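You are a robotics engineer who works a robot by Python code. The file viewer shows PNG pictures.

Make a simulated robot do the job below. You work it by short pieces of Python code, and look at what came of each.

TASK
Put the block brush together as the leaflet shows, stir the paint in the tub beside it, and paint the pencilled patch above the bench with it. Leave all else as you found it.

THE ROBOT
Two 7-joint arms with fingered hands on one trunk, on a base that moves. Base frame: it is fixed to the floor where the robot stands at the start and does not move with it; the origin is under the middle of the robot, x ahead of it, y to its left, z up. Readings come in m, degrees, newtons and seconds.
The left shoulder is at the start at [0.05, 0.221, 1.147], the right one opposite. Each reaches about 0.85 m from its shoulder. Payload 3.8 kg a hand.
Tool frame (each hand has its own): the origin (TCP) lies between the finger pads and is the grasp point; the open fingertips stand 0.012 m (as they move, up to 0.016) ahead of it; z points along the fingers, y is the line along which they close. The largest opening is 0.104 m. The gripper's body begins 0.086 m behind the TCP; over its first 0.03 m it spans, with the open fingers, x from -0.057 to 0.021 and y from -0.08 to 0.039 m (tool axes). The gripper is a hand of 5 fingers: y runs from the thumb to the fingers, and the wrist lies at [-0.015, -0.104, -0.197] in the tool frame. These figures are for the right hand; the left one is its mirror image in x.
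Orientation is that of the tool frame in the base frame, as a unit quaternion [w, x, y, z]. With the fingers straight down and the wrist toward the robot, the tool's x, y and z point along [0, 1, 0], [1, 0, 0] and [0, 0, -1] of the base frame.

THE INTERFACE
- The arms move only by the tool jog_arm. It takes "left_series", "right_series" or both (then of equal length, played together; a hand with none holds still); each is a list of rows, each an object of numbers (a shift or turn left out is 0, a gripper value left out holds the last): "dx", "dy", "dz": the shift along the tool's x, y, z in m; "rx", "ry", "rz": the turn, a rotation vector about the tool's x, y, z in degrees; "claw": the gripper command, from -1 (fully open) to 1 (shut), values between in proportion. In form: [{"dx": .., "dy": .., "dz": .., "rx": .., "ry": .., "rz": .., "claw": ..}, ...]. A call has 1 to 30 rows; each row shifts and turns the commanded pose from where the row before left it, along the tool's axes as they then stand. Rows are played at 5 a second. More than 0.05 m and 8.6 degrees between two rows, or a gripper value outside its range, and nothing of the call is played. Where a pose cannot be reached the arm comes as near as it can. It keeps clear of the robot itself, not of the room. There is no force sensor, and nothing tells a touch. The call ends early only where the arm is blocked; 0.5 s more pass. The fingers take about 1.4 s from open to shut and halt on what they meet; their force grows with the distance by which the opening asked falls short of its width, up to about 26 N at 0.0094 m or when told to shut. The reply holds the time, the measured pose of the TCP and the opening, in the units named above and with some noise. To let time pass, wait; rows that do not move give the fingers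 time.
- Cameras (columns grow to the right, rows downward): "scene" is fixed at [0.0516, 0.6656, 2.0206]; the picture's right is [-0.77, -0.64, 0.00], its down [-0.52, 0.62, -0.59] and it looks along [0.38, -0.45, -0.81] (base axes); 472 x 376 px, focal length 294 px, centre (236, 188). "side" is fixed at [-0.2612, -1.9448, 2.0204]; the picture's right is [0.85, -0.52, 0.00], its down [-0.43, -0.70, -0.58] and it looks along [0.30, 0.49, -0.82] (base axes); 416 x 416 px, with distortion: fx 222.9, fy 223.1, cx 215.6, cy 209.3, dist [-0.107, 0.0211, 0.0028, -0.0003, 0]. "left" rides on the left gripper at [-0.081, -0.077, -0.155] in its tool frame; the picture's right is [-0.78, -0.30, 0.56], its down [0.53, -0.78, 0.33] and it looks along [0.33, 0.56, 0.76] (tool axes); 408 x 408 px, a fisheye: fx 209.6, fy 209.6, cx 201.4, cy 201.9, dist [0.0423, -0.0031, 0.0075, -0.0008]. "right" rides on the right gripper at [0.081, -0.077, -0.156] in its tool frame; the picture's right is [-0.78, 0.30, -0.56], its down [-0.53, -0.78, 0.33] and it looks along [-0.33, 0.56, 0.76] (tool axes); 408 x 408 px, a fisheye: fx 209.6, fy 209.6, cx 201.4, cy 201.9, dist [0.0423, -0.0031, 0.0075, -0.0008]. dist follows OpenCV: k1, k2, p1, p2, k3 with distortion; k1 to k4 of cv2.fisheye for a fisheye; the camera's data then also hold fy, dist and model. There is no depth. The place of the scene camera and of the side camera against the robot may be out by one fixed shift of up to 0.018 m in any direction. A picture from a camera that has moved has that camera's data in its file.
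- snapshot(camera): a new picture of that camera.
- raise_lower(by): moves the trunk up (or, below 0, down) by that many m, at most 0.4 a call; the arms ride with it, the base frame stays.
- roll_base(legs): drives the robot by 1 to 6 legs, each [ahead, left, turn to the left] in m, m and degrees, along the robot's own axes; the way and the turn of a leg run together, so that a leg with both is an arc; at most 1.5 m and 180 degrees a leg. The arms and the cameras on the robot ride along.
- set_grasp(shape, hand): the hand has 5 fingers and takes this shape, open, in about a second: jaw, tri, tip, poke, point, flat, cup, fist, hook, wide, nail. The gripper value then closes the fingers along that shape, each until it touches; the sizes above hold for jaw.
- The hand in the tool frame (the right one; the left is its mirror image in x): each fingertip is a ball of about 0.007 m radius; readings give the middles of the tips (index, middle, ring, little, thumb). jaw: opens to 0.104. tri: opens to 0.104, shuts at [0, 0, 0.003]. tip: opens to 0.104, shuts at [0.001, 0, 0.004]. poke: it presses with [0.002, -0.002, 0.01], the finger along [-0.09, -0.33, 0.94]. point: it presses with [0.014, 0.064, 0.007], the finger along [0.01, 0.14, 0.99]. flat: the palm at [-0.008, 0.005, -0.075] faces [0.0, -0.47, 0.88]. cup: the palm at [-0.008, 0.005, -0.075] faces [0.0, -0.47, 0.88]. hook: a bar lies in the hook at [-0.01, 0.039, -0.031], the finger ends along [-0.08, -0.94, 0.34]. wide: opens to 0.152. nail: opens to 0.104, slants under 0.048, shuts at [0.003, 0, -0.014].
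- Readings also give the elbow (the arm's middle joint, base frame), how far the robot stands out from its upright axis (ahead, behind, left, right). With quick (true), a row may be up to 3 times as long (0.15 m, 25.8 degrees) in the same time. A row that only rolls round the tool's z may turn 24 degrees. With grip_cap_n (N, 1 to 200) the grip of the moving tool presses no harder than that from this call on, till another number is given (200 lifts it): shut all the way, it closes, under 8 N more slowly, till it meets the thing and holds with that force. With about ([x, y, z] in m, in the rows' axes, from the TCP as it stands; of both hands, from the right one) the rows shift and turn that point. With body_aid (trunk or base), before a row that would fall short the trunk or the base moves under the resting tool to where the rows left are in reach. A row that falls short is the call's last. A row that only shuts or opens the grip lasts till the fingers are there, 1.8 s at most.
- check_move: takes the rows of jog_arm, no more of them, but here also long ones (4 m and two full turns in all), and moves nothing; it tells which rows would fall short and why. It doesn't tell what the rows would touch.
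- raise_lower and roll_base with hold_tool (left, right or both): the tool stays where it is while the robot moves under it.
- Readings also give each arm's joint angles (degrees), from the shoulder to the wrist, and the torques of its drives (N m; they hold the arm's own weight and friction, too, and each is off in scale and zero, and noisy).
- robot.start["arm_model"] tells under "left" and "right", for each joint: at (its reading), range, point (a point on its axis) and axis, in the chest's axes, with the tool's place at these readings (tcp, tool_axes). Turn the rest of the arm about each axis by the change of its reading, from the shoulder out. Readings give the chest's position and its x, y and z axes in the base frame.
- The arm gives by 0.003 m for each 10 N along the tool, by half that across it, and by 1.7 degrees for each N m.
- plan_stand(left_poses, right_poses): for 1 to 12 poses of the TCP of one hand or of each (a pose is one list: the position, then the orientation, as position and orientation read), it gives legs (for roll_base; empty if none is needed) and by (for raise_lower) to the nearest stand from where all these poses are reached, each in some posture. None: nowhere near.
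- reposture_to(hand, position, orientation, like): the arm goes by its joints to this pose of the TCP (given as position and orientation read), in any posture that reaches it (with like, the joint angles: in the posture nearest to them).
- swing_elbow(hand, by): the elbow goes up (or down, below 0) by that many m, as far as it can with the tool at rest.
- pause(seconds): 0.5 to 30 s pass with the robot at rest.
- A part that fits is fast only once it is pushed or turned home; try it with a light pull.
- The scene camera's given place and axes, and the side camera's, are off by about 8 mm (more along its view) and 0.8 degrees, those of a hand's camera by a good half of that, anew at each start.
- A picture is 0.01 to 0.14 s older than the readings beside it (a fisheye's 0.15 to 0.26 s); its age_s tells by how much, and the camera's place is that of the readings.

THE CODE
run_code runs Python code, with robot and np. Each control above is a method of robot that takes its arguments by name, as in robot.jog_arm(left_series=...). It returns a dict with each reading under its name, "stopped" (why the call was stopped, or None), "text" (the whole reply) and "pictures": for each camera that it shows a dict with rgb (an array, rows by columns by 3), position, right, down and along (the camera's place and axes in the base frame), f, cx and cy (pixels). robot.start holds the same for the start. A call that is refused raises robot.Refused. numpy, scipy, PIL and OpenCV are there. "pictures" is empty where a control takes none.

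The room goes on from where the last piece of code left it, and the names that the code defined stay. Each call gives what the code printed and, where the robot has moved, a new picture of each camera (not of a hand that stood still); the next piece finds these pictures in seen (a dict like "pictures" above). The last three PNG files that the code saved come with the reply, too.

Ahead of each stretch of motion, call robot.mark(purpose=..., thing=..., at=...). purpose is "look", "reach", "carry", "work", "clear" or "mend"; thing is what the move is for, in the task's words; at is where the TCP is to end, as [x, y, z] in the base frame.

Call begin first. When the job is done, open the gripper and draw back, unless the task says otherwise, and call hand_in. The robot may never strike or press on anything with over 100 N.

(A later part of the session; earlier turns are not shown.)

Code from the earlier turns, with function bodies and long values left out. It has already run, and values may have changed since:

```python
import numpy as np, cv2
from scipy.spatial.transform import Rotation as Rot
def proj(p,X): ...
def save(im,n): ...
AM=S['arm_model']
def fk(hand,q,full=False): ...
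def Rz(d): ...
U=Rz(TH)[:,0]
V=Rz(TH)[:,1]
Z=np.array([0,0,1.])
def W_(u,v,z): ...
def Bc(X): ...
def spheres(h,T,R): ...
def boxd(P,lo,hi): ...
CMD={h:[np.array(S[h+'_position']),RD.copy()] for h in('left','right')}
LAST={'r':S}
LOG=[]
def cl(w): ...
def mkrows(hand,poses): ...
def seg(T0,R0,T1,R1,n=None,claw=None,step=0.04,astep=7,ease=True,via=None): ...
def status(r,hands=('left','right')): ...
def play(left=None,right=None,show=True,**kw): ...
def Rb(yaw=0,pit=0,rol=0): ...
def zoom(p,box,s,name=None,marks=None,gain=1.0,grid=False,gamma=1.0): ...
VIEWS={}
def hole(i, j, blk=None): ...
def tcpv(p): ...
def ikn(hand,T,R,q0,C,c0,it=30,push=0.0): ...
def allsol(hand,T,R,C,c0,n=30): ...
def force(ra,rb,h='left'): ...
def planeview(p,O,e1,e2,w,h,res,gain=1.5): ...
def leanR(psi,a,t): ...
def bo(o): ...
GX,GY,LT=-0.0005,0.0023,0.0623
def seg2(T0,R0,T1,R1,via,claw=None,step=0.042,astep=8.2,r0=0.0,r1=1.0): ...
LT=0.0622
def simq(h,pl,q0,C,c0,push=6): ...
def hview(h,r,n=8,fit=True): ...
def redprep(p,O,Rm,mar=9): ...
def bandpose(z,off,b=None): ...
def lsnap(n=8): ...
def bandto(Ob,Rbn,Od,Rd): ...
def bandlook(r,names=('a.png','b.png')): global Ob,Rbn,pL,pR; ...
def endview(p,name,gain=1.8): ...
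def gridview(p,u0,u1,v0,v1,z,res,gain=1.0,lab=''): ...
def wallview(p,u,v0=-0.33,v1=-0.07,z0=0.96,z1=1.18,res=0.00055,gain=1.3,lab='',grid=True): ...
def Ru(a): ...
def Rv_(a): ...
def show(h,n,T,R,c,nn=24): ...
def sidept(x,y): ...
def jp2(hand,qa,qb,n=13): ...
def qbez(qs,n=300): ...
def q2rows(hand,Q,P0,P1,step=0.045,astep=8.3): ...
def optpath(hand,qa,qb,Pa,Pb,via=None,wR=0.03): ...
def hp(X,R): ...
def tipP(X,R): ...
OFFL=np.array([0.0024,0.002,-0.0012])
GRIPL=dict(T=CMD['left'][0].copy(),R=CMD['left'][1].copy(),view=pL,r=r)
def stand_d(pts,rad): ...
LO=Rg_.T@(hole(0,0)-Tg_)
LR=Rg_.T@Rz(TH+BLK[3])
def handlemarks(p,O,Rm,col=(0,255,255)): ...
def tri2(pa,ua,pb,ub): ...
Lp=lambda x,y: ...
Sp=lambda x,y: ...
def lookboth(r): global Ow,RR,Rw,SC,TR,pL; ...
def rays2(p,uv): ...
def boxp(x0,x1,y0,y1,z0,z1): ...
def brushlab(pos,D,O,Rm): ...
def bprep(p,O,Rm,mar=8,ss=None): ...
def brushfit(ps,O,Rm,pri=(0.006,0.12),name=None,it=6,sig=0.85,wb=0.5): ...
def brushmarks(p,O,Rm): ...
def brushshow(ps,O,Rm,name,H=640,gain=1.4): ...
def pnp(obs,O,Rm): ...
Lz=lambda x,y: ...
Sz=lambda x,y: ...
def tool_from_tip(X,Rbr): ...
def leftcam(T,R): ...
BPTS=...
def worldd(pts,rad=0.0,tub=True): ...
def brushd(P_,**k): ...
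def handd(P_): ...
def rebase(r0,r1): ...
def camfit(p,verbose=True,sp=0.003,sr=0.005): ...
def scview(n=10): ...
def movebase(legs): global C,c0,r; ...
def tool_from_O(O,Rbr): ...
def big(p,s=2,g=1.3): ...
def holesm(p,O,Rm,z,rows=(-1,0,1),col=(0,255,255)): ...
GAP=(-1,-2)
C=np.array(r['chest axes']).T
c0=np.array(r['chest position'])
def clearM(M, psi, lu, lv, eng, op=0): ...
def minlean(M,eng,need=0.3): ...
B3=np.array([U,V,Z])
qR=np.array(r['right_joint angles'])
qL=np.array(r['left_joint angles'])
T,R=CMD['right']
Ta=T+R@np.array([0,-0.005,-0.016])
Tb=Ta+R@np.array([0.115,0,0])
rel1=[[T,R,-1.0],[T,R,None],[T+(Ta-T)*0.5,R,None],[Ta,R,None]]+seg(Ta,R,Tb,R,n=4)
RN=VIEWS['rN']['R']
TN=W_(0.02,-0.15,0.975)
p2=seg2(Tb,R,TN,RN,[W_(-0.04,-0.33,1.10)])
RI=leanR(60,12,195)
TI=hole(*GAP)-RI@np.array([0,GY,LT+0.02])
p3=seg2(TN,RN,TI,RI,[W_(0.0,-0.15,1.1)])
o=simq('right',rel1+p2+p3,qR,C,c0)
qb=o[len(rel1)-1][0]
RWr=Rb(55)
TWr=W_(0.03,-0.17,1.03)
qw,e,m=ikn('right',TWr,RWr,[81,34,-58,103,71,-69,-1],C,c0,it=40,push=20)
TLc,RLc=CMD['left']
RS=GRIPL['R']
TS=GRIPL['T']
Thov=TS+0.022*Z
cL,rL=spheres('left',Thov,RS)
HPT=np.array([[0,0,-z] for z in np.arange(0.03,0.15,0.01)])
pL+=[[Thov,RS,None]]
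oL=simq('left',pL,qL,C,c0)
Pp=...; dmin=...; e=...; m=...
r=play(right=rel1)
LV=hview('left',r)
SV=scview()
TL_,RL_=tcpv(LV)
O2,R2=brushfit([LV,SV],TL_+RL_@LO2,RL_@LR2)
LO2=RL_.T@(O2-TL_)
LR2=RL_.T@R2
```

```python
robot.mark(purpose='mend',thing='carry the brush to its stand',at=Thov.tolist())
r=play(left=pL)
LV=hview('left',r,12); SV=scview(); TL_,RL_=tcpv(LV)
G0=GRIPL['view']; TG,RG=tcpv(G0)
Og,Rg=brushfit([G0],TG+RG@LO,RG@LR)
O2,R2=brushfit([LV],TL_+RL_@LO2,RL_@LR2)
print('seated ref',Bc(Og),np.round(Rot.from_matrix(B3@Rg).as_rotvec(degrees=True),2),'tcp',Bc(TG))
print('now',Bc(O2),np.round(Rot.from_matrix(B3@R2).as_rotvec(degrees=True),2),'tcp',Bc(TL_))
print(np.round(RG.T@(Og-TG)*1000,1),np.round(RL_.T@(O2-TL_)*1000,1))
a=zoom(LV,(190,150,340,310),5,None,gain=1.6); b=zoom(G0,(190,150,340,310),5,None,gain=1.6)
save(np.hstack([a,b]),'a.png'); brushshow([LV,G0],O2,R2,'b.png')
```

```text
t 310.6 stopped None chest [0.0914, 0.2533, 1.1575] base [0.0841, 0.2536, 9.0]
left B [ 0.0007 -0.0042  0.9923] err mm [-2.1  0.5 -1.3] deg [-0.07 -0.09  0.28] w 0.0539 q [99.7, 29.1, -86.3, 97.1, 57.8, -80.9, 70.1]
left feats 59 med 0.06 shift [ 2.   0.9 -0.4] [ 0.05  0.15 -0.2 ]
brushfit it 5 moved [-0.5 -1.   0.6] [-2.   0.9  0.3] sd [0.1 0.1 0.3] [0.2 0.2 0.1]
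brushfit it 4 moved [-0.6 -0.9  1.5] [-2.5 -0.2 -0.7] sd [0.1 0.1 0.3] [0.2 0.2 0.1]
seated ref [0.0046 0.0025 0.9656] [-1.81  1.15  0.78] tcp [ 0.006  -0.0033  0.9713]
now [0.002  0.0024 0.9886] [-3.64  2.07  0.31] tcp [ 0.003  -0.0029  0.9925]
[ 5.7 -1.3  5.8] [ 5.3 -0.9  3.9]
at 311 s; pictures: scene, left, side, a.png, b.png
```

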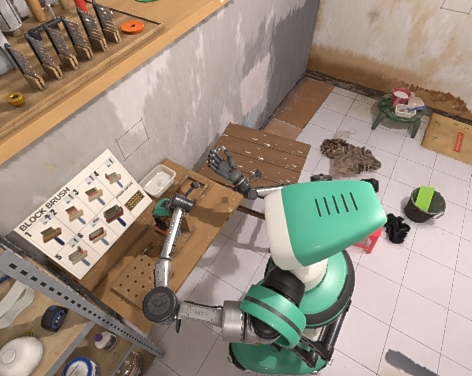

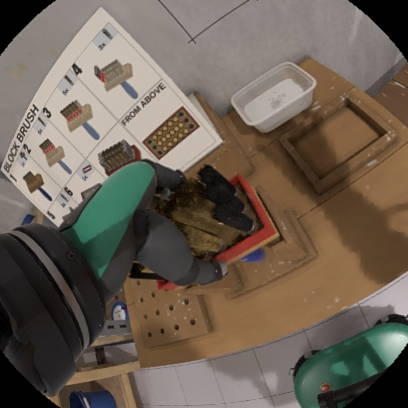

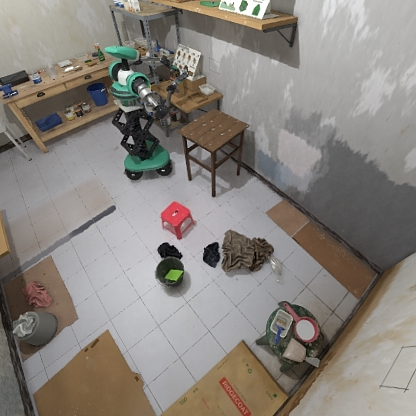

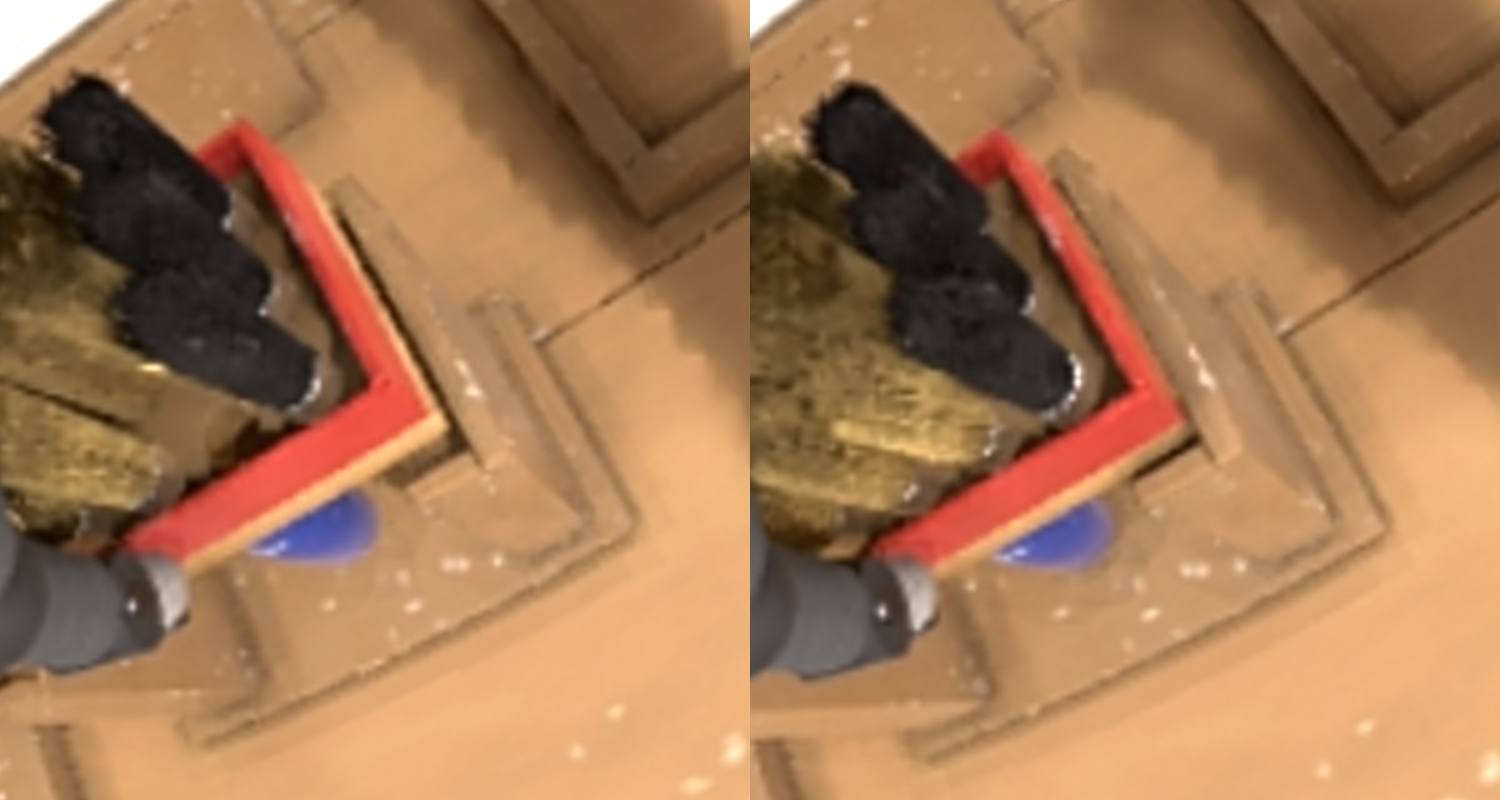

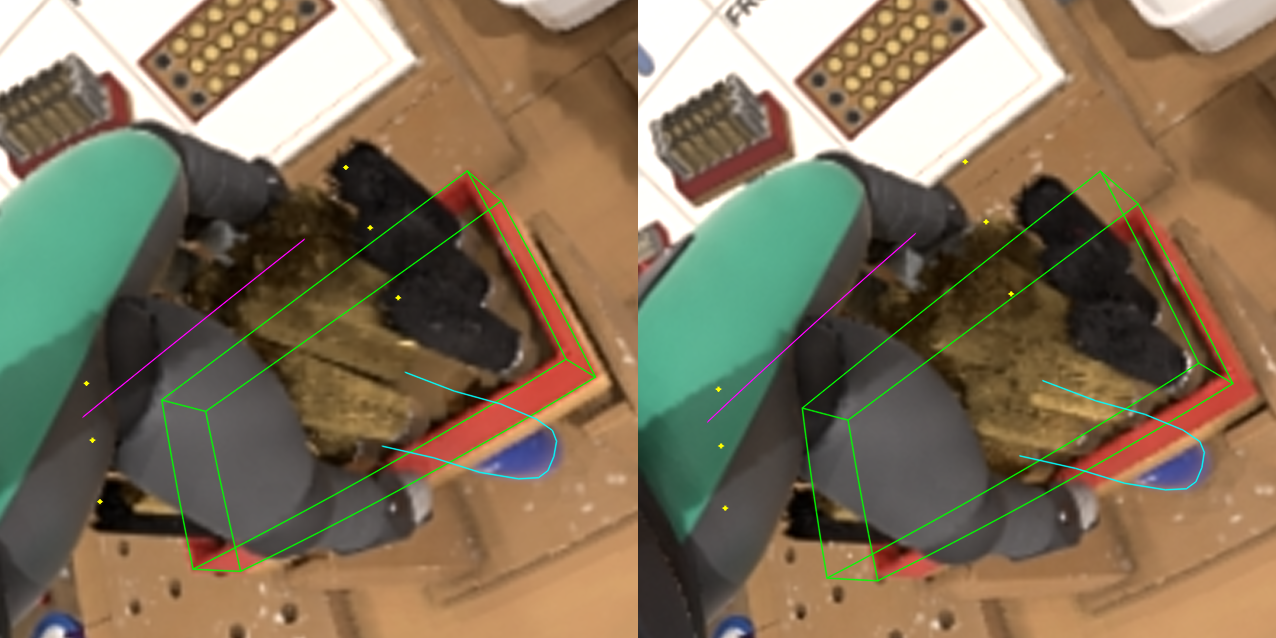

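```python
def brushto(Od,Rd,O_,R_,n=2,h='left'):
    T,R=CMD[h]; dR=Rd@R_.T; Tm=tcpv(LV)[0]
    Tn=T+(Od+dR@(Tm-O_)-Tm); return seg(T,R,Tn,dR@R,n=n)+[[Tn,dR@R,None]]
def seatview():
    global LV,O2,R2,TL_,RL_,LO2,LR2
    LV=hview('left',LAST['r'],12); TL_,RL_=tcpv(LV); O2,R2=brushfit([LV],TL_+RL_@LO2,RL_@LR2); LO2=RL_.T@(O2-TL_); LR2=RL_.T@R2
    print('to ref mm',np.round((Bc(O2)-Bc(Og))*1000,1),'deg',np.round(B3@Rot.from_matrix(R2@Rg.T).as_rotvec(degrees=True),2),'in hand',np.round(LO2*1000,1))
    a=zoom(LV,(190,150,340,310),5,None,gain=1.6); b=zoom(G0,(190,150,340,310),5,None,gain=1.6); save(np.hstack([a,b]),'a.png')
LO2=RL_.T@(O2-TL_); LR2=RL_.T@R2
pl=brushto(Og+0.0095*Z+0.0003*V,Rg,O2,R2)
robot.mark(purpose='mend',thing='set the brush in its stand',at=pl[-1][0].tolist())
r=play(left=pl); seatview()
```

```text
t 312.0 stopped None chest [0.0919, 0.2533, 1.1574] base [0.0842, 0.2536, 9.0]
left B [ 0.0048 -0.006   0.9802] err mm [-0.6 -1.6  0.2] deg [-0.28 -0.08  0.31] w 0.0537 q [99.1, 28.0, -87.7, 96.8, 55.3, -81.2, 71.3]
left feats 59 med 0.07 shift [-0.5  1.6 -1.1] [ 0.08 -0.08 -0.07]
brushfit it 5 moved [ 0.5 -0.  -0.3] [ 0.6 -0.5 -0.6] sd [0.1 0.1 0.3] [0.2 0.2 0.1]
to ref mm [-0.7 -0.8 10.2] deg [ 0.31 -0.81 -0.53] in hand [ 5.2 -0.5  4.2]
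at 312 s; pictures: scene, left, side, a.png
```

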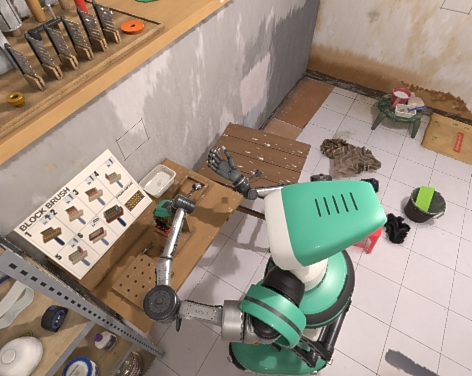

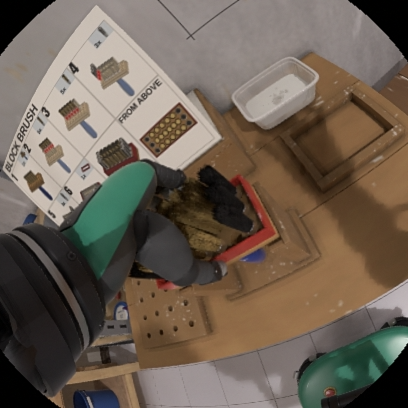

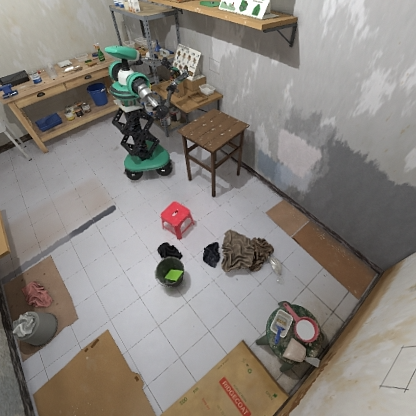

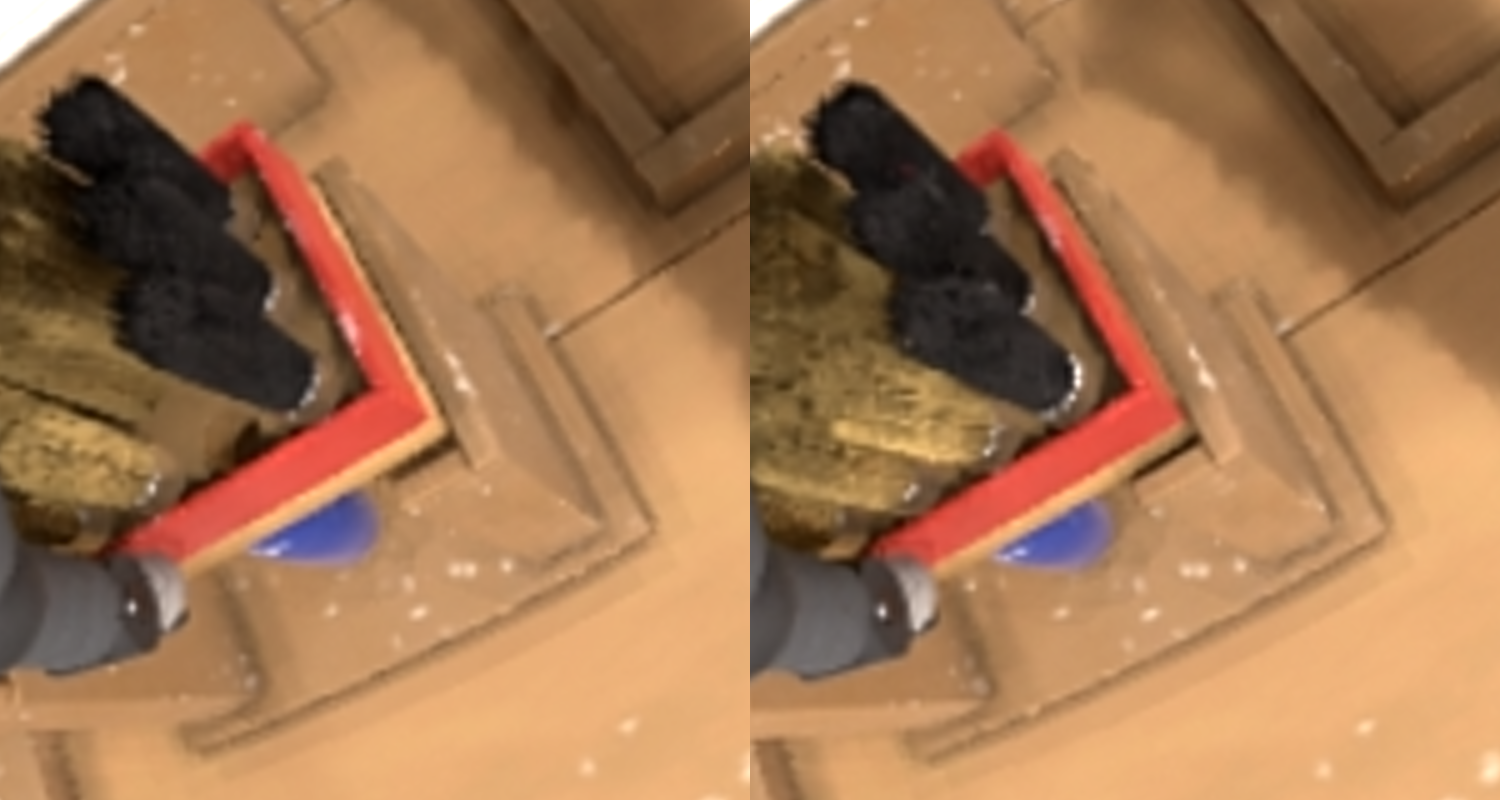

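```python
T,R=CMD['left']; Rn=Rz(0.3)@R; T1=T+0.0008*U+0.0013*V
pl=[[T1-0.001*Z,Rn,None],[T1-0.006*Z,Rn,None],[T1-0.0108*Z,Rn,None],[T1-0.0108*Z,Rn,None]]
r0=LAST['r']; robot.mark(purpose='mend',thing='set the brush in its stand',at=pl[-1][0].tolist())
r=play(left=pl); print('force',force(r0,r)); seatview()
```

```text
t 313.0 stopped None chest [0.0919, 0.2533, 1.1574] base [0.0842, 0.2536, 9.0]
left B [ 0.005  -0.0042  0.9693] err mm [-1.2 -1.1  0.1] deg [-0.28 -0.08  0.01] w 0.0536 q [98.0, 28.1, -88.2, 96.8, 54.2, -80.3, 71.6]
force [-0.9  0.7  1. ]
left feats 56 med 0.06 shift [-0.1  1.8  1.8] [-0.05 -0.05 -0.25]
brushfit it 5 moved [-0.3 -0.2  0.6] [-0.5  0.2 -0.2] sd [0.1 0.1 0.3] [0.2 0.2 0.1]
to ref mm [0.6 0.3 2.7] deg [-0.16 -0.58 -0.77] in hand [ 5.1 -0.8  3.6]
at 313 s; pictures: scene, left, side, a.png
```

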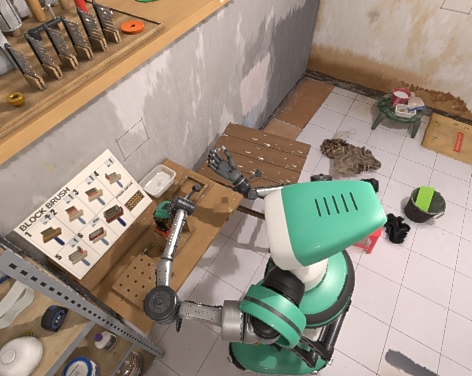

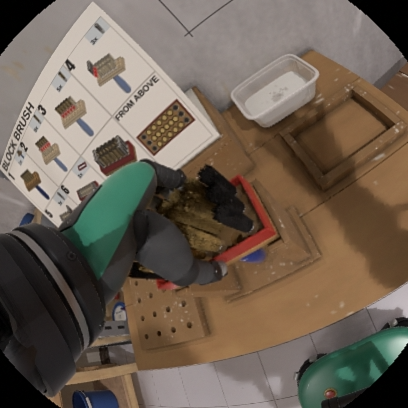

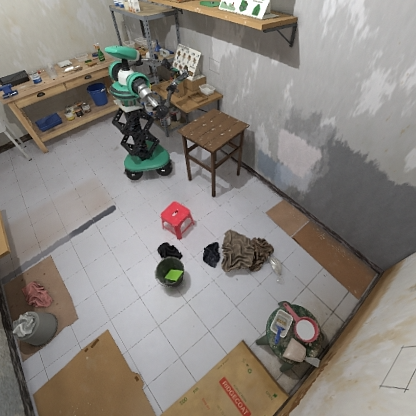

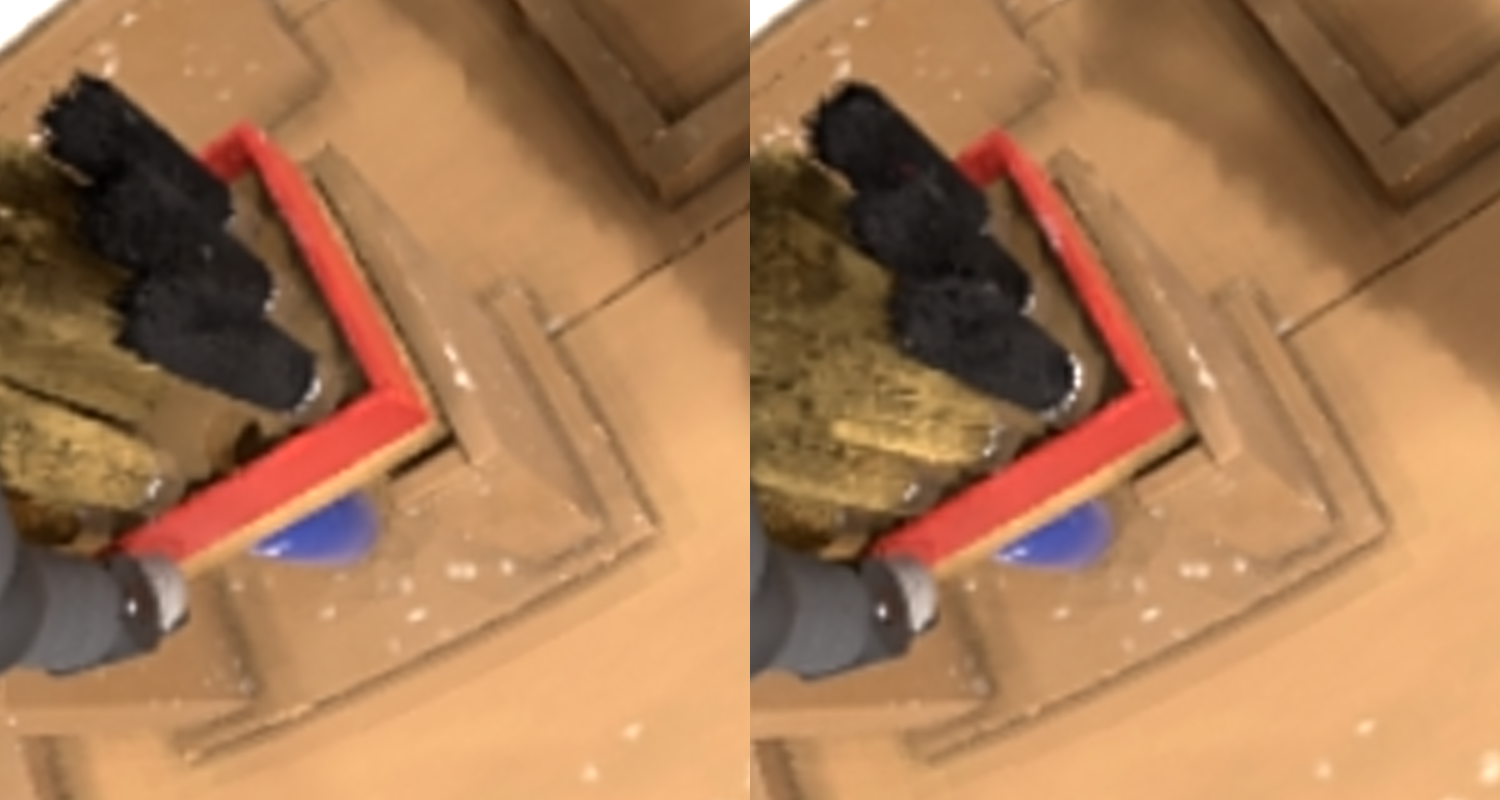

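```python
T,R=CMD['left']; pl=[[T-0.0035*Z,R,None],[T-0.0035*Z,R,None]]
r0=LAST['r']; r=play(left=pl); print('force',force(r0,r)); seatview()
for k in('lT','rT'):
    p=VIEWS[k]; globals()['im_'+k]=planeview(p,W_(0.13,0.17,0.8065),-V,-U,0.12,0.09,0.0002,1.5)
save(np.hstack([im_lT,im_rT]),'b.png')
```

```text
t 313.4 stopped None chest [0.0914, 0.253, 1.1575] base [0.0842, 0.2536, 9.0]
left B [ 0.006  -0.0032  0.968 ] err mm [-0.2 -0.1  2.3] deg [-0.1  -0.23  0.17] w 0.0536 q [97.8, 28.2, -88.3, 96.9, 53.8, -80.1, 71.7]
force [ 1.7 -3.3  4.5]
left feats 54 med 0.06 shift [-0.4  0.7  0.9] [ 0.13  0.15 -0.14]
brushfit it 3 moved [-0.   0.1 -0.3] [0.7 0.  0.2] sd [0.1 0.1 0.3] [0.2 0.2 0.1]
to ref mm [ 0.6  0.2 -0.4] deg [ 0.55 -0.72 -0.57] in hand [ 5.2 -0.8  3.9]
at 313 s; pictures: scene, side, a.png, b.png
```

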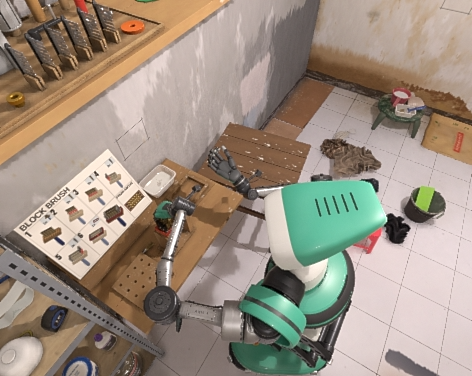

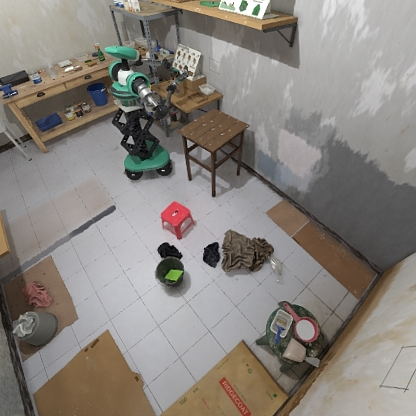

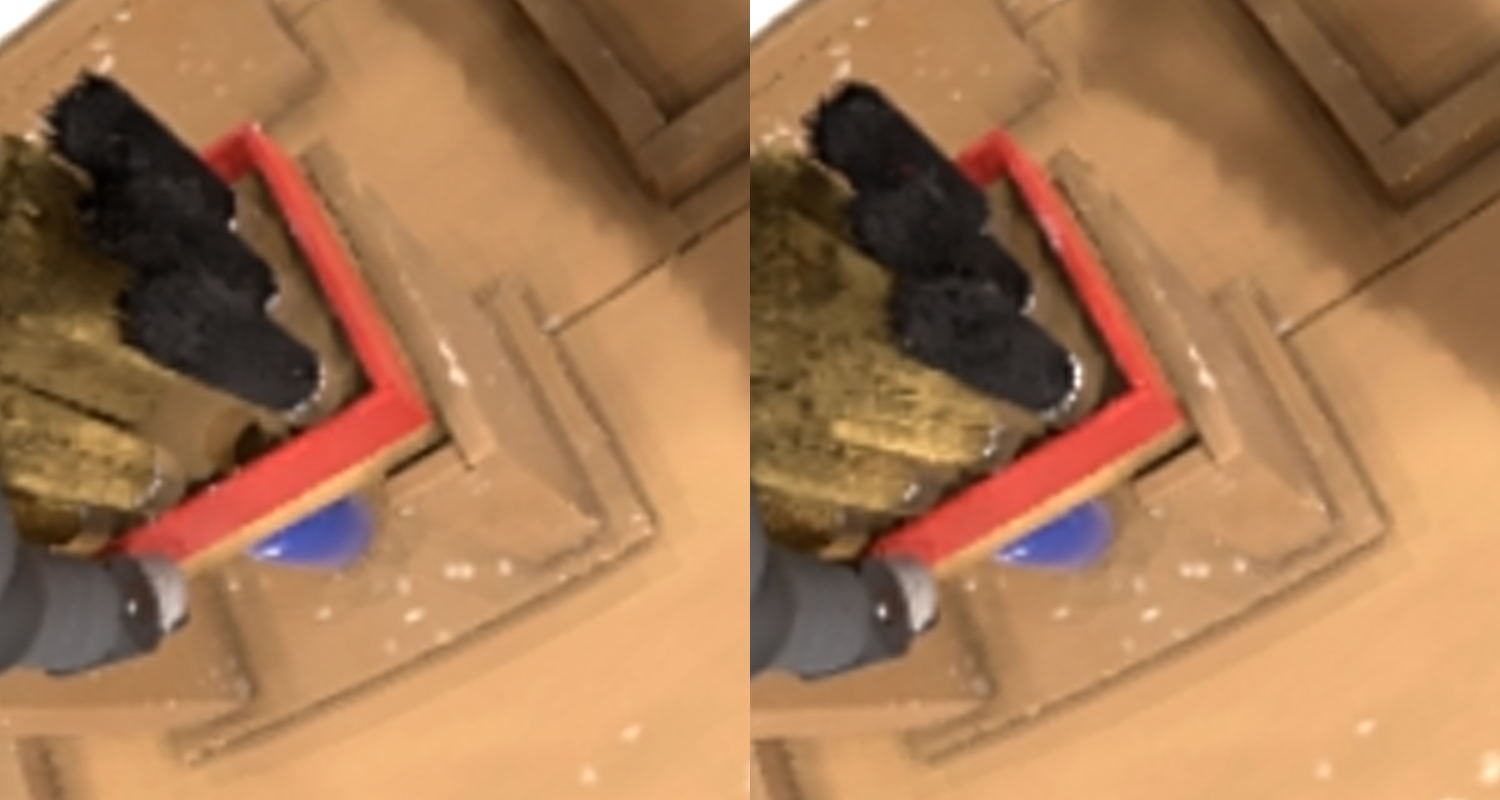

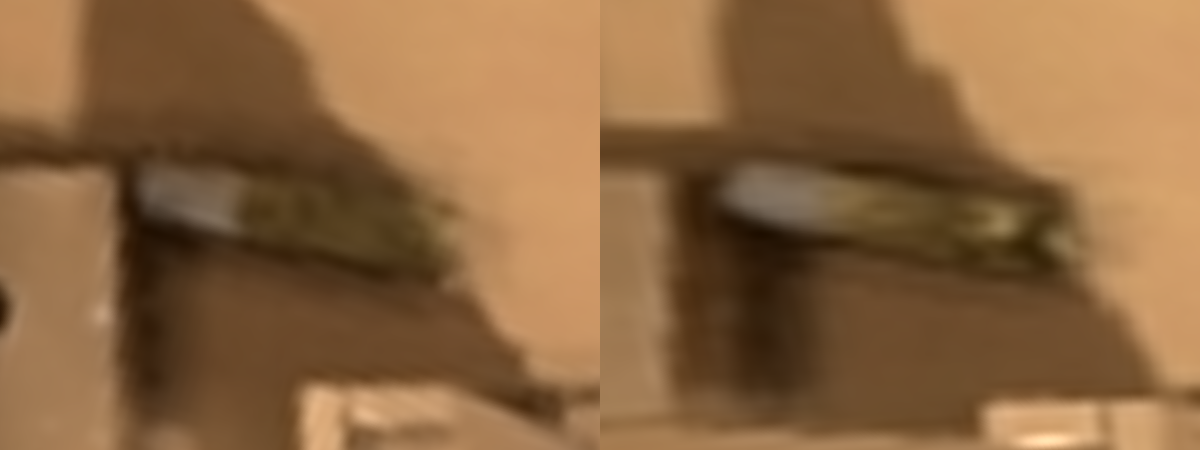

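```python
print(LAST['r']['text'][:1500])
def fulld(pts,rad,per=False):
    b=Bc(pts); D={}
    D['postL']=boxd(b,np.array([-0.035,0.0518,0.8]),np.array([0.045,0.076,0.948])); D['postR']=boxd(b,np.array([-0.035,-0.07,0.8]),np.array([0.045,-0.047,0.948]))
    D['head']=boxd(b,np.array([-0.026,-0.061,0.94]),np.array([0.036,0.068,0.975])); D['tufts']=boxd(b,np.array([-0.02,-0.054,0.97]),np.array([0.03,0.06,1.022]))
    D['box']=boxd(b,np.array([0.148,-0.07,0.8]),np.array([0.4,0.4,0.925])); D['tray']=boxd(b,np.array([-0.085,0.145,0.8]),np.array([0.095,0.33,0.82]))
    D['leaf']=np.min([boxd(b,np.array([0.16+k*0.026,-0.06,0.8]),np.array([0.4,0.4,0.924+(k+1)*0.042])) for k in range(6)],axis=0)
    if per: return {k:(round(float((D[k]-rad).min()),3),int(np.argmin(D[k]-rad))) for k in D}
    k=min(D,key=lambda k:(D[k]-rad).min()); return round(float((D[k]-rad).min()),3),k,int(np.argmin(D[k]-rad))
HN=np.array([[-15,-104,-197,50],[-15,-71,-153,40],[-17,-30,-105,42],[-17,10,-75,40],[0,30,-30,14],[0,-30,-40,20],[81,-77,-156,28],[40,-75,-155,20]])/1000
def sph(h,T,R,H=HN): return T+(H[:,:3]*([-1,1,1] if h=='left' else 1))@R.T,H[:,3]
TIP=W_(0.0924,0.1424,0.806); END=W_(0.0814,0.080,0.807); AX=(END-TIP)/np.linalg.norm(END-TIP)
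for s_ in(0.024,0.03):
  for psi in(-10,-20):
    for pit in(0,-8,8):
        for rol in(-10,-15,-20,-25):
            R_=Rb(psi,pit,rol); T_=TIP+AX*s_+0.006*Z
            d=fulld(*sph('left',T_,R_))
            if d[0]>0.002: print(s_,psi,pit,rol,d,np.round(Bc(T_+R_@[-0.081,-0.077,-0.155]),3))
```

```text
time_s: 313.4
left_position: [0.6464, 0.3748, 0.968]
left_orientation: [-0.005, 0.641, 0.767, 0.017]
left_gripper_width: 0.0536
left_shape: jaw
left_fingertips: [[-0.006, 0.0326, 0.004], [0.0109, 0.0332, 0.0043], [0.027, 0.0338, 0.0002], [0.0425, 0.0395, -0.0114], [0.0002, -0.0374, 0.0023]]
left_joint angles: [97.8, 28.2, -88.3, 96.9, 53.8, -80.1, 71.7]
left_joint torques: [14.1, 1.54, 4.87, -0.5, -0.6, 0.07, -0.09]
left_elbow: [0.3466, 0.6289, 1.1531]
right_position: [0.6046, 0.0868, 1.1757]
right_orientation: [0.732, -0.088, 0.08, -0.671]
right_gripper_width: 0.0399
right_shape: hook
right_fingertips: [[0.0077, 0.0327, -0.0155], [-0.0104, 0.0365, -0.0093], [-0.0278, 0.0309, -0.0154], [-0.0474, 0.0203, -0.0303], [0.0486, 0.0494, -0.0422]]
right_joint angles: [17.0, 52.6, -29.4, 127.9, 99.2, 54.2, 108.0]
right_joint torques: [10.3, 5.14, 5.76, 6.43, -0.72, 0.08, -0.02]
right_elbow: [0.2579, -0.1717, 0.9735]
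left joints allow a turn about the tool's z of: [130.0, -100.0]
trunk travel left (down, up): [-0.229, 0.228]
robot x, y, heading: [0.0842, 0.2536, 9.0]
stands out: [0.642, 0.342, 0.395, 0.523]
chest position: [0.0914, 0.253, 1.1575]
chest axes: [[0.9783, 0.158, -0.1343], [-0.1594, 0.9872, 0.0002], [0.1326, 0.0212, 0.9909]]
0.024 -10 0 -20 (0.003, 'box', 3) [0.008 0.109 0.986]
0.024 -10 8 -20 (0.007, 'tray', 5) [-0.013  0.109  0.974]
0.024 -10 8 -25 (0.005, 'tray', 5) [-0.01   0.123  0.976]
0.024 -20 8 -10 (0.004, 'postL', 6) [-0.022  0.101  0.967]
0.024 -20 8 -15 (0.007, 'tray', 5) [-0.018  0.113  0.971]
0.024 -20 8 -20 (0.006, 'tray', 5) [-0.013  0.127  0.974]
0.024 -20 8 -25 (0.004, 'box', 3) [-0.008  0.14   0.976]
0.03 -10 0 -20 (0.004, 'box', 3) [0.007 0.103 0.986]
0.03 -10 0 -25 (0.003, 'box', 3) [0.01  0.118 0.987]
0.03 -10 8 -20 (0.007, 'head', 6) [-0.014  0.103  0.974]
0.03 -10 8 -25 (0.007, 'tray', 5) [-0.011  0.117  0.976]
0.03 -20 8 -15 (0.009, 'box', 3) [-0.019  0.108  0.971]
0.03 -20 8 -20 (0.007, 'box', 3) [-0.014  0.121  0.974]
0.03 -20 8 -25 (0.005, 'box', 3) [-0.009  0.134  0.976]
at 313 s; pictures: none, as the robot has not moved
```

```python
print(sorted({(d.get('left_shape'),d.get('right_shape')) for d,_ in LOG if 'left_shape' in d}))
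RPK=Rb(-14,5,-18); print(fulld(*sph('left',TIP+AX*0.028+0.006*Z,RPK),per=True))
T,R=CMD['left']; Tup=W_(0.035,0.075,1.075); Rup=Rb(-6,2,-9)
pl=[[T+0.001*Z,R,cl(0.084)],[T+0.003*Z,R,None]]+seg2(T+0.003*Z,R,Tup,Rup,[T+0.085*Z,T+0.115*Z+0.01*V],r0=0.5)
for P_ in pl: print(np.round(Bc(P_[0]),3))
robot.mark(purpose='clear',thing='brush, seated in its stand',at=Tup.tolist())
r=play(left=pl)
robot.mark(purpose='mend',thing='pick up the dropped tuft',at=(TIP+AX*0.028+0.006*Z).tolist())
r=robot.set_grasp(shape='nail',hand='left'); LAST['r']=r; status(r); print(np.round(np.array(r['left_fingertips'])*1000,1))
LV=hview('left',r,10); save(big(LV,2.5),'a.png')
```

```text
[('jaw', 'hook'), ('tri', 'jaw')]
{'postL': (0.015, 6), 'postR': (0.129, 6), 'head': (0.011, 6), 'tufts': (0.019, 6), 'box': (0.008, 3), 'tray': (0.01, 5), 'leaf': (0.02, 3)}
[ 0.006 -0.003  0.967]
[ 0.006 -0.003  0.969]
[ 0.006 -0.002  0.998]
[0.007 0.002 1.034]
[0.013 0.019 1.065]
[0.025 0.051 1.075]
[0.035 0.075 1.075]
t 315.4 stopped None chest [0.0931, 0.2533, 1.1528] base [0.0842, 0.2536, 9.0]
left B [0.0322 0.0729 1.0764] err mm [-2.8 -2.1  1.4] deg [ 0.18 -0.18  0.39] w 0.0856 q [102.9, 42.7, -77.2, 94.5, 71.7, -73.0, 50.4]
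t 316.3 stopped None chest [0.0935, 0.2545, 1.154] base [0.0842, 0.2536, 9.0]
left B [0.0324 0.0732 1.0762] err mm [-2.6 -1.8  1.2] deg [ 0.02 -0.19  0.39] w 0.095 q [102.9, 42.6, -77.2, 94.5, 71.7, -73.0, 50.3]
right B [-0.079  -0.2811  1.1759] err mm [-2.3 -3.8  2.1] deg [-0.6   0.18  0.39] w 0.0399 q [17.4, 52.9, -28.8, 128.7, 100.2, 54.0, 107.1]
[[ -0.7  55.7   3.3]
 [  9.2  -2.3 -42.1]
 [ 24.6  -7.2 -50.7]
 [ 36.7 -10.  -55.8]
 [  0.  -58.9   0.6]]
left feats 62 med 0.06 shift [ 0.2  1.5 -0.9] [ 0.01 -0.07 -0.19]
at 317 s; pictures: scene, left, side, a.png
```

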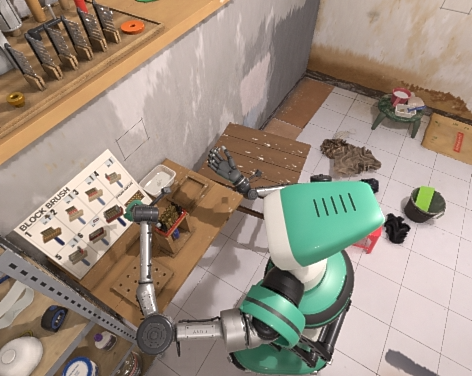

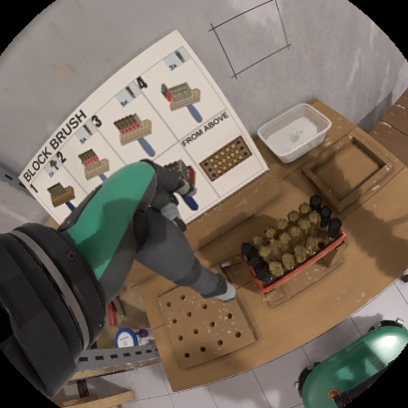

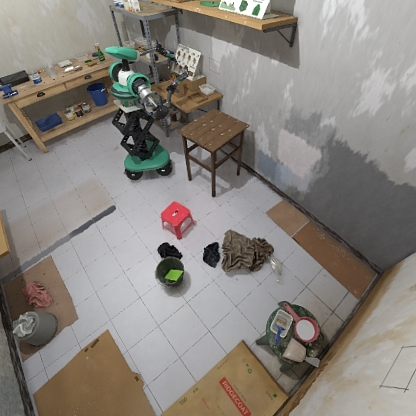

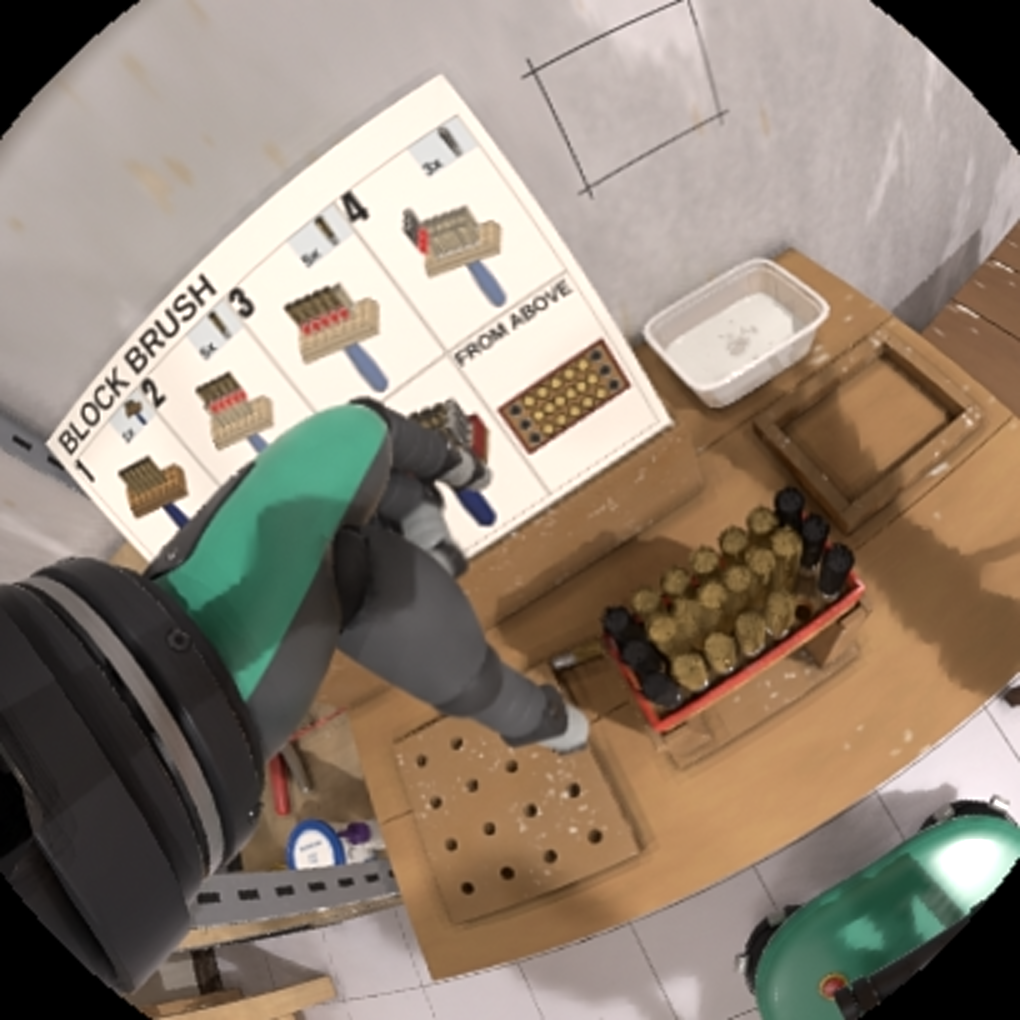

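```python
VIEWS['lS']=LV
T,R=CMD['left']; PK=TIP+AX*0.028; Th=PK+0.038*Z-bo(OFFL)
pl=seg2(T,R,Th,RPK,[W_(0.085,0.125,1.03),W_(0.086,0.122,0.95)],claw=cl(0.026),r1=0.4); pl+=[[Th,RPK,None]]
for P_,(q,e,m) in zip(pl,simq('left',pl,r['left_joint angles'],C,c0)): print(np.round(Bc(P_[0]),3),fulld(*sph('left',P_[0]+bo(OFFL),P_[1])),np.round(q),round(m))
print(robot.check_move(left_series=mkrows('left',pl+[[Th-0.04*Z,RPK,None]]))['text'][:200])
```

```text
[0.052 0.091 1.056] (0.064, 'tufts', 5) [ 99.  45. -77.  91.  74. -66.  44.] 49
[0.068 0.107 1.026] (0.056, 'tufts', 5) [ 94.  47. -76.  87.  77. -59.  36.] 56
[0.078 0.115 0.988] (0.058, 'leaf', 4) [ 89.  47. -75.  84.  81. -52.  29.] 60
[0.083 0.118 0.948] (0.033, 'leaf', 4) [ 85.  47. -76.  82.  80. -48.  27.] 62
[0.085 0.117 0.909] (0.02, 'leaf', 3) [ 81.  45. -77.  80.  78. -44.  26.] 64
[0.085 0.115 0.872] (0.009, 'box', 3) [ 78.  44. -78.  78.  77. -40.  26.] 66
[0.085 0.113 0.846] (0.008, 'box', 3) [ 76.  43. -78.  76.  76. -37.  25.] 66
[0.085 0.113 0.846] (0.008, 'box', 3) [ 75.  43. -78.  76.  76. -38.  25.] 66
every row is in reach
left fingertips at the last pose, as now bent (base frame): [[0.762, 0.496, 0.808], [0.7, 0.525, 0.847], [0.697, 0.543, 0.85], [0.697, 0.556, 0.853], [0.646, 0.505, 0.8]]
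at 319 s; pictures: scene, side
```

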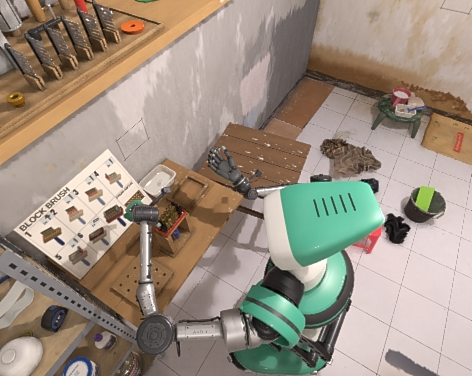

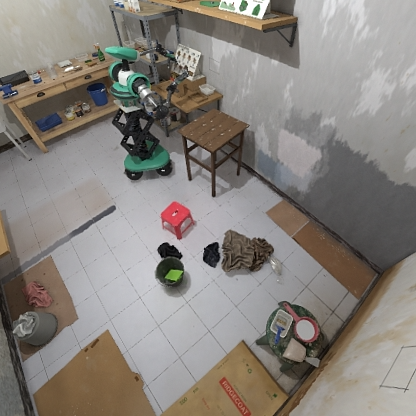

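```python
robot.mark(purpose='mend',thing='pick up the dropped tuft',at=Th.tolist())
r=play(left=pl); print(np.round(np.array(r['left_fingertips'])*1000,1))
LV=hview('left',r,12); TL_,RL_=tcpv(LV); print('tcp vis',Bc(TL_)); tips=TL_+np.array(r['left_fingertips'])@RL_.T; print(Bc(tips))
mk_=[(proj(LV,np.array([TIP,END])),(0,255,255),'line'),(proj(LV,tips[[0,4]]),(255,0,255)),(proj(LV,PK[None]),(255,255,0))]
save(np.hstack([big(LV,2),zoom(LV,(150,170,270,290),6.8,None,marks=mk_,gain=2.0)[:816]]),'a.png')
```

```text
t 320.9 stopped None chest [0.093, 0.2538, 1.1549] base [0.0842, 0.2536, 9.0]
left B [0.0834 0.1138 0.8473] err mm [-1.8  1.   1.7] deg [0.04 0.05 0.38] w 0.0261 q [76.6, 43.6, -79.4, 77.5, 75.2, -37.6, 26.9]
[[ -1.9  18.8 -14.6]
 [  9.3  -4.8 -47.1]
 [ 24.9  -7.6 -54.8]
 [ 35.8  -8.  -62.1]
 [ -1.8 -21.2 -16.7]]
left feats 17 med 0.15 shift [0.3 0.4 0.2] [ 0.05 -0.02 -0.17]
tcp vis [0.0845 0.1148 0.8478]
[[0.1021 0.1138 0.8639]
 [0.0812 0.1394 0.8892]
 [0.0818 0.1569 0.8915]
 [0.0838 0.1693 0.8951]
 [0.0632 0.1229 0.8624]]
at 321 s; pictures: scene, left, side, a.png
```

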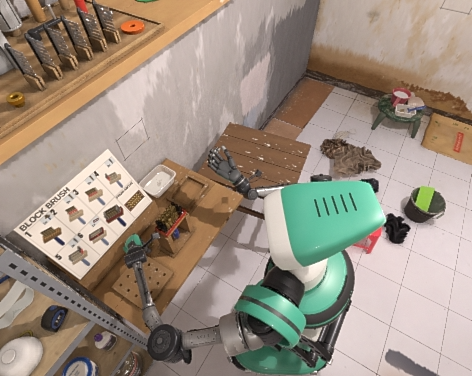

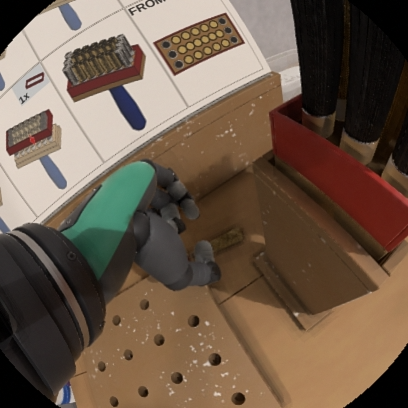

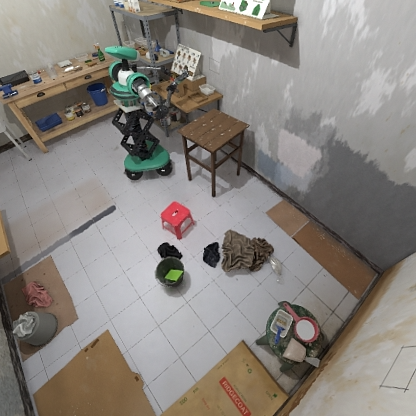

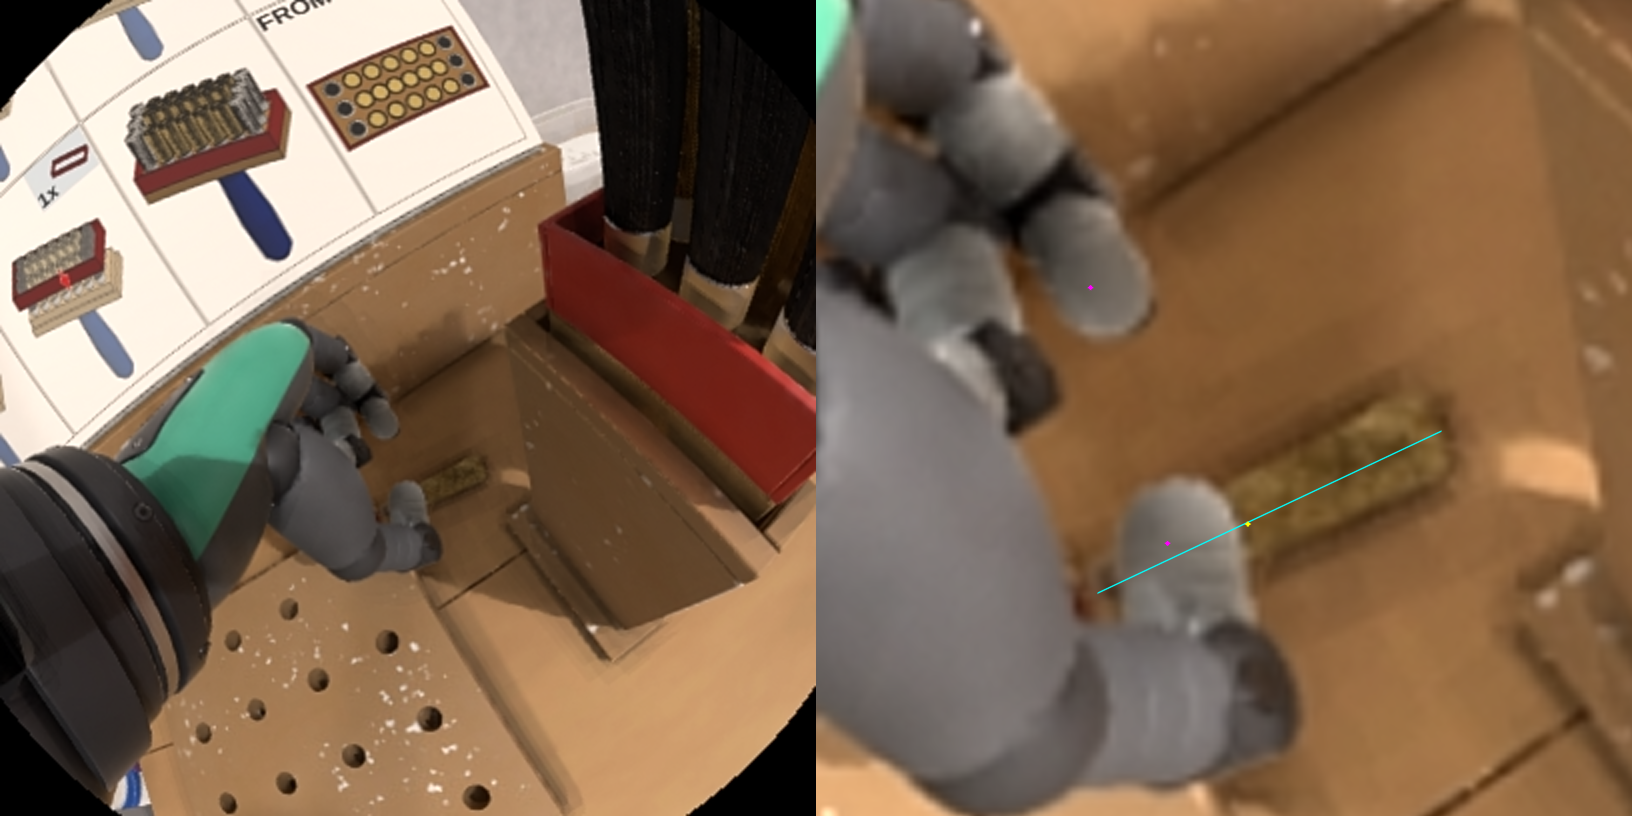

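```python
T,R=CMD['left']; ft=np.array(r['left_fingertips']); pm=(ft[0]+ft[4])/2
Rn=Rb(-13,3.5,-15); goal=TIP+AX*0.029+0.0007*U; goal[2]=0.8072
offv=TL_-T
Tn=goal-Rn@pm-offv
print(np.round(Bc(Tn),4),np.round(Bc(Tn+offv+Rn@[-0.081,-0.077,-0.155]),3),fulld(*sph('left',Tn+offv,Rn),per=True))
pl=seg(T,R,Tn+0.012*Z,Rn,n=2)+[[Tn+0.004*Z,Rn,None],[Tn,Rn,None],[Tn,Rn,None]]
robot.mark(purpose='mend',thing='pick up the dropped tuft',at=Tn.tolist())
r0=r; r=play(left=pl); print('force',force(r0,r)); print(np.round(np.array(r['left_fingertips'])*1000,1))
LV=hview('left',r,12); TL_,RL_=tcpv(LV); tips=TL_+np.array(r['left_fingertips'])@RL_.T; print(Bc(tips))
mk_=[(proj(LV,np.array([TIP,END])),(0,255,255),'line'),(proj(LV,tips[[0,4]]),(255,0,255))]
save(np.hstack([big(LV,2),zoom(LV,(150,170,270,290),6.8,None,marks=mk_,gain=2.0)[:816]]),'a.png')
```

```text
[0.0903 0.1092 0.7895] [-0.003  0.092  0.958] {'postL': (-0.008, 6), 'postR': (0.112, 6), 'head': (-0.004, 6), 'tufts': (0.006, 6), 'box': (0.005, 3), 'tray': (-0.001, 5), 'leaf': (0.017, 3)}
t 322.0 stopped None chest [0.0919, 0.2535, 1.1569] base [0.0842, 0.2536, 9.0]
left B [0.089  0.1076 0.7952] err mm [-1.3 -1.5  5.7] deg [ 0.14 -0.29  0.27] w 0.0268 q [74.3, 38.0, -82.7, 70.1, 71.7, -34.1, 27.0]
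force [ 1.5 -1.   4.9]
[[ -2.4  19.6 -14.1]
 [  9.3  -4.8 -47.1]
 [ 24.8  -7.3 -55.8]
 [ 35.8  -7.6 -61. ]
 [ -1.9 -20.7 -14.5]]
left feats 7 med 0.23 shift [1.1 2.1 1.7] [-0.43  0.06 -0.21]
[[0.1092 0.1066 0.8119]
 [0.0878 0.1315 0.839 ]
 [0.0886 0.1489 0.8432]
 [0.0907 0.1608 0.8453]
 [0.07   0.1155 0.8096]]
at 322 s; pictures: scene, left, side, a.png
```

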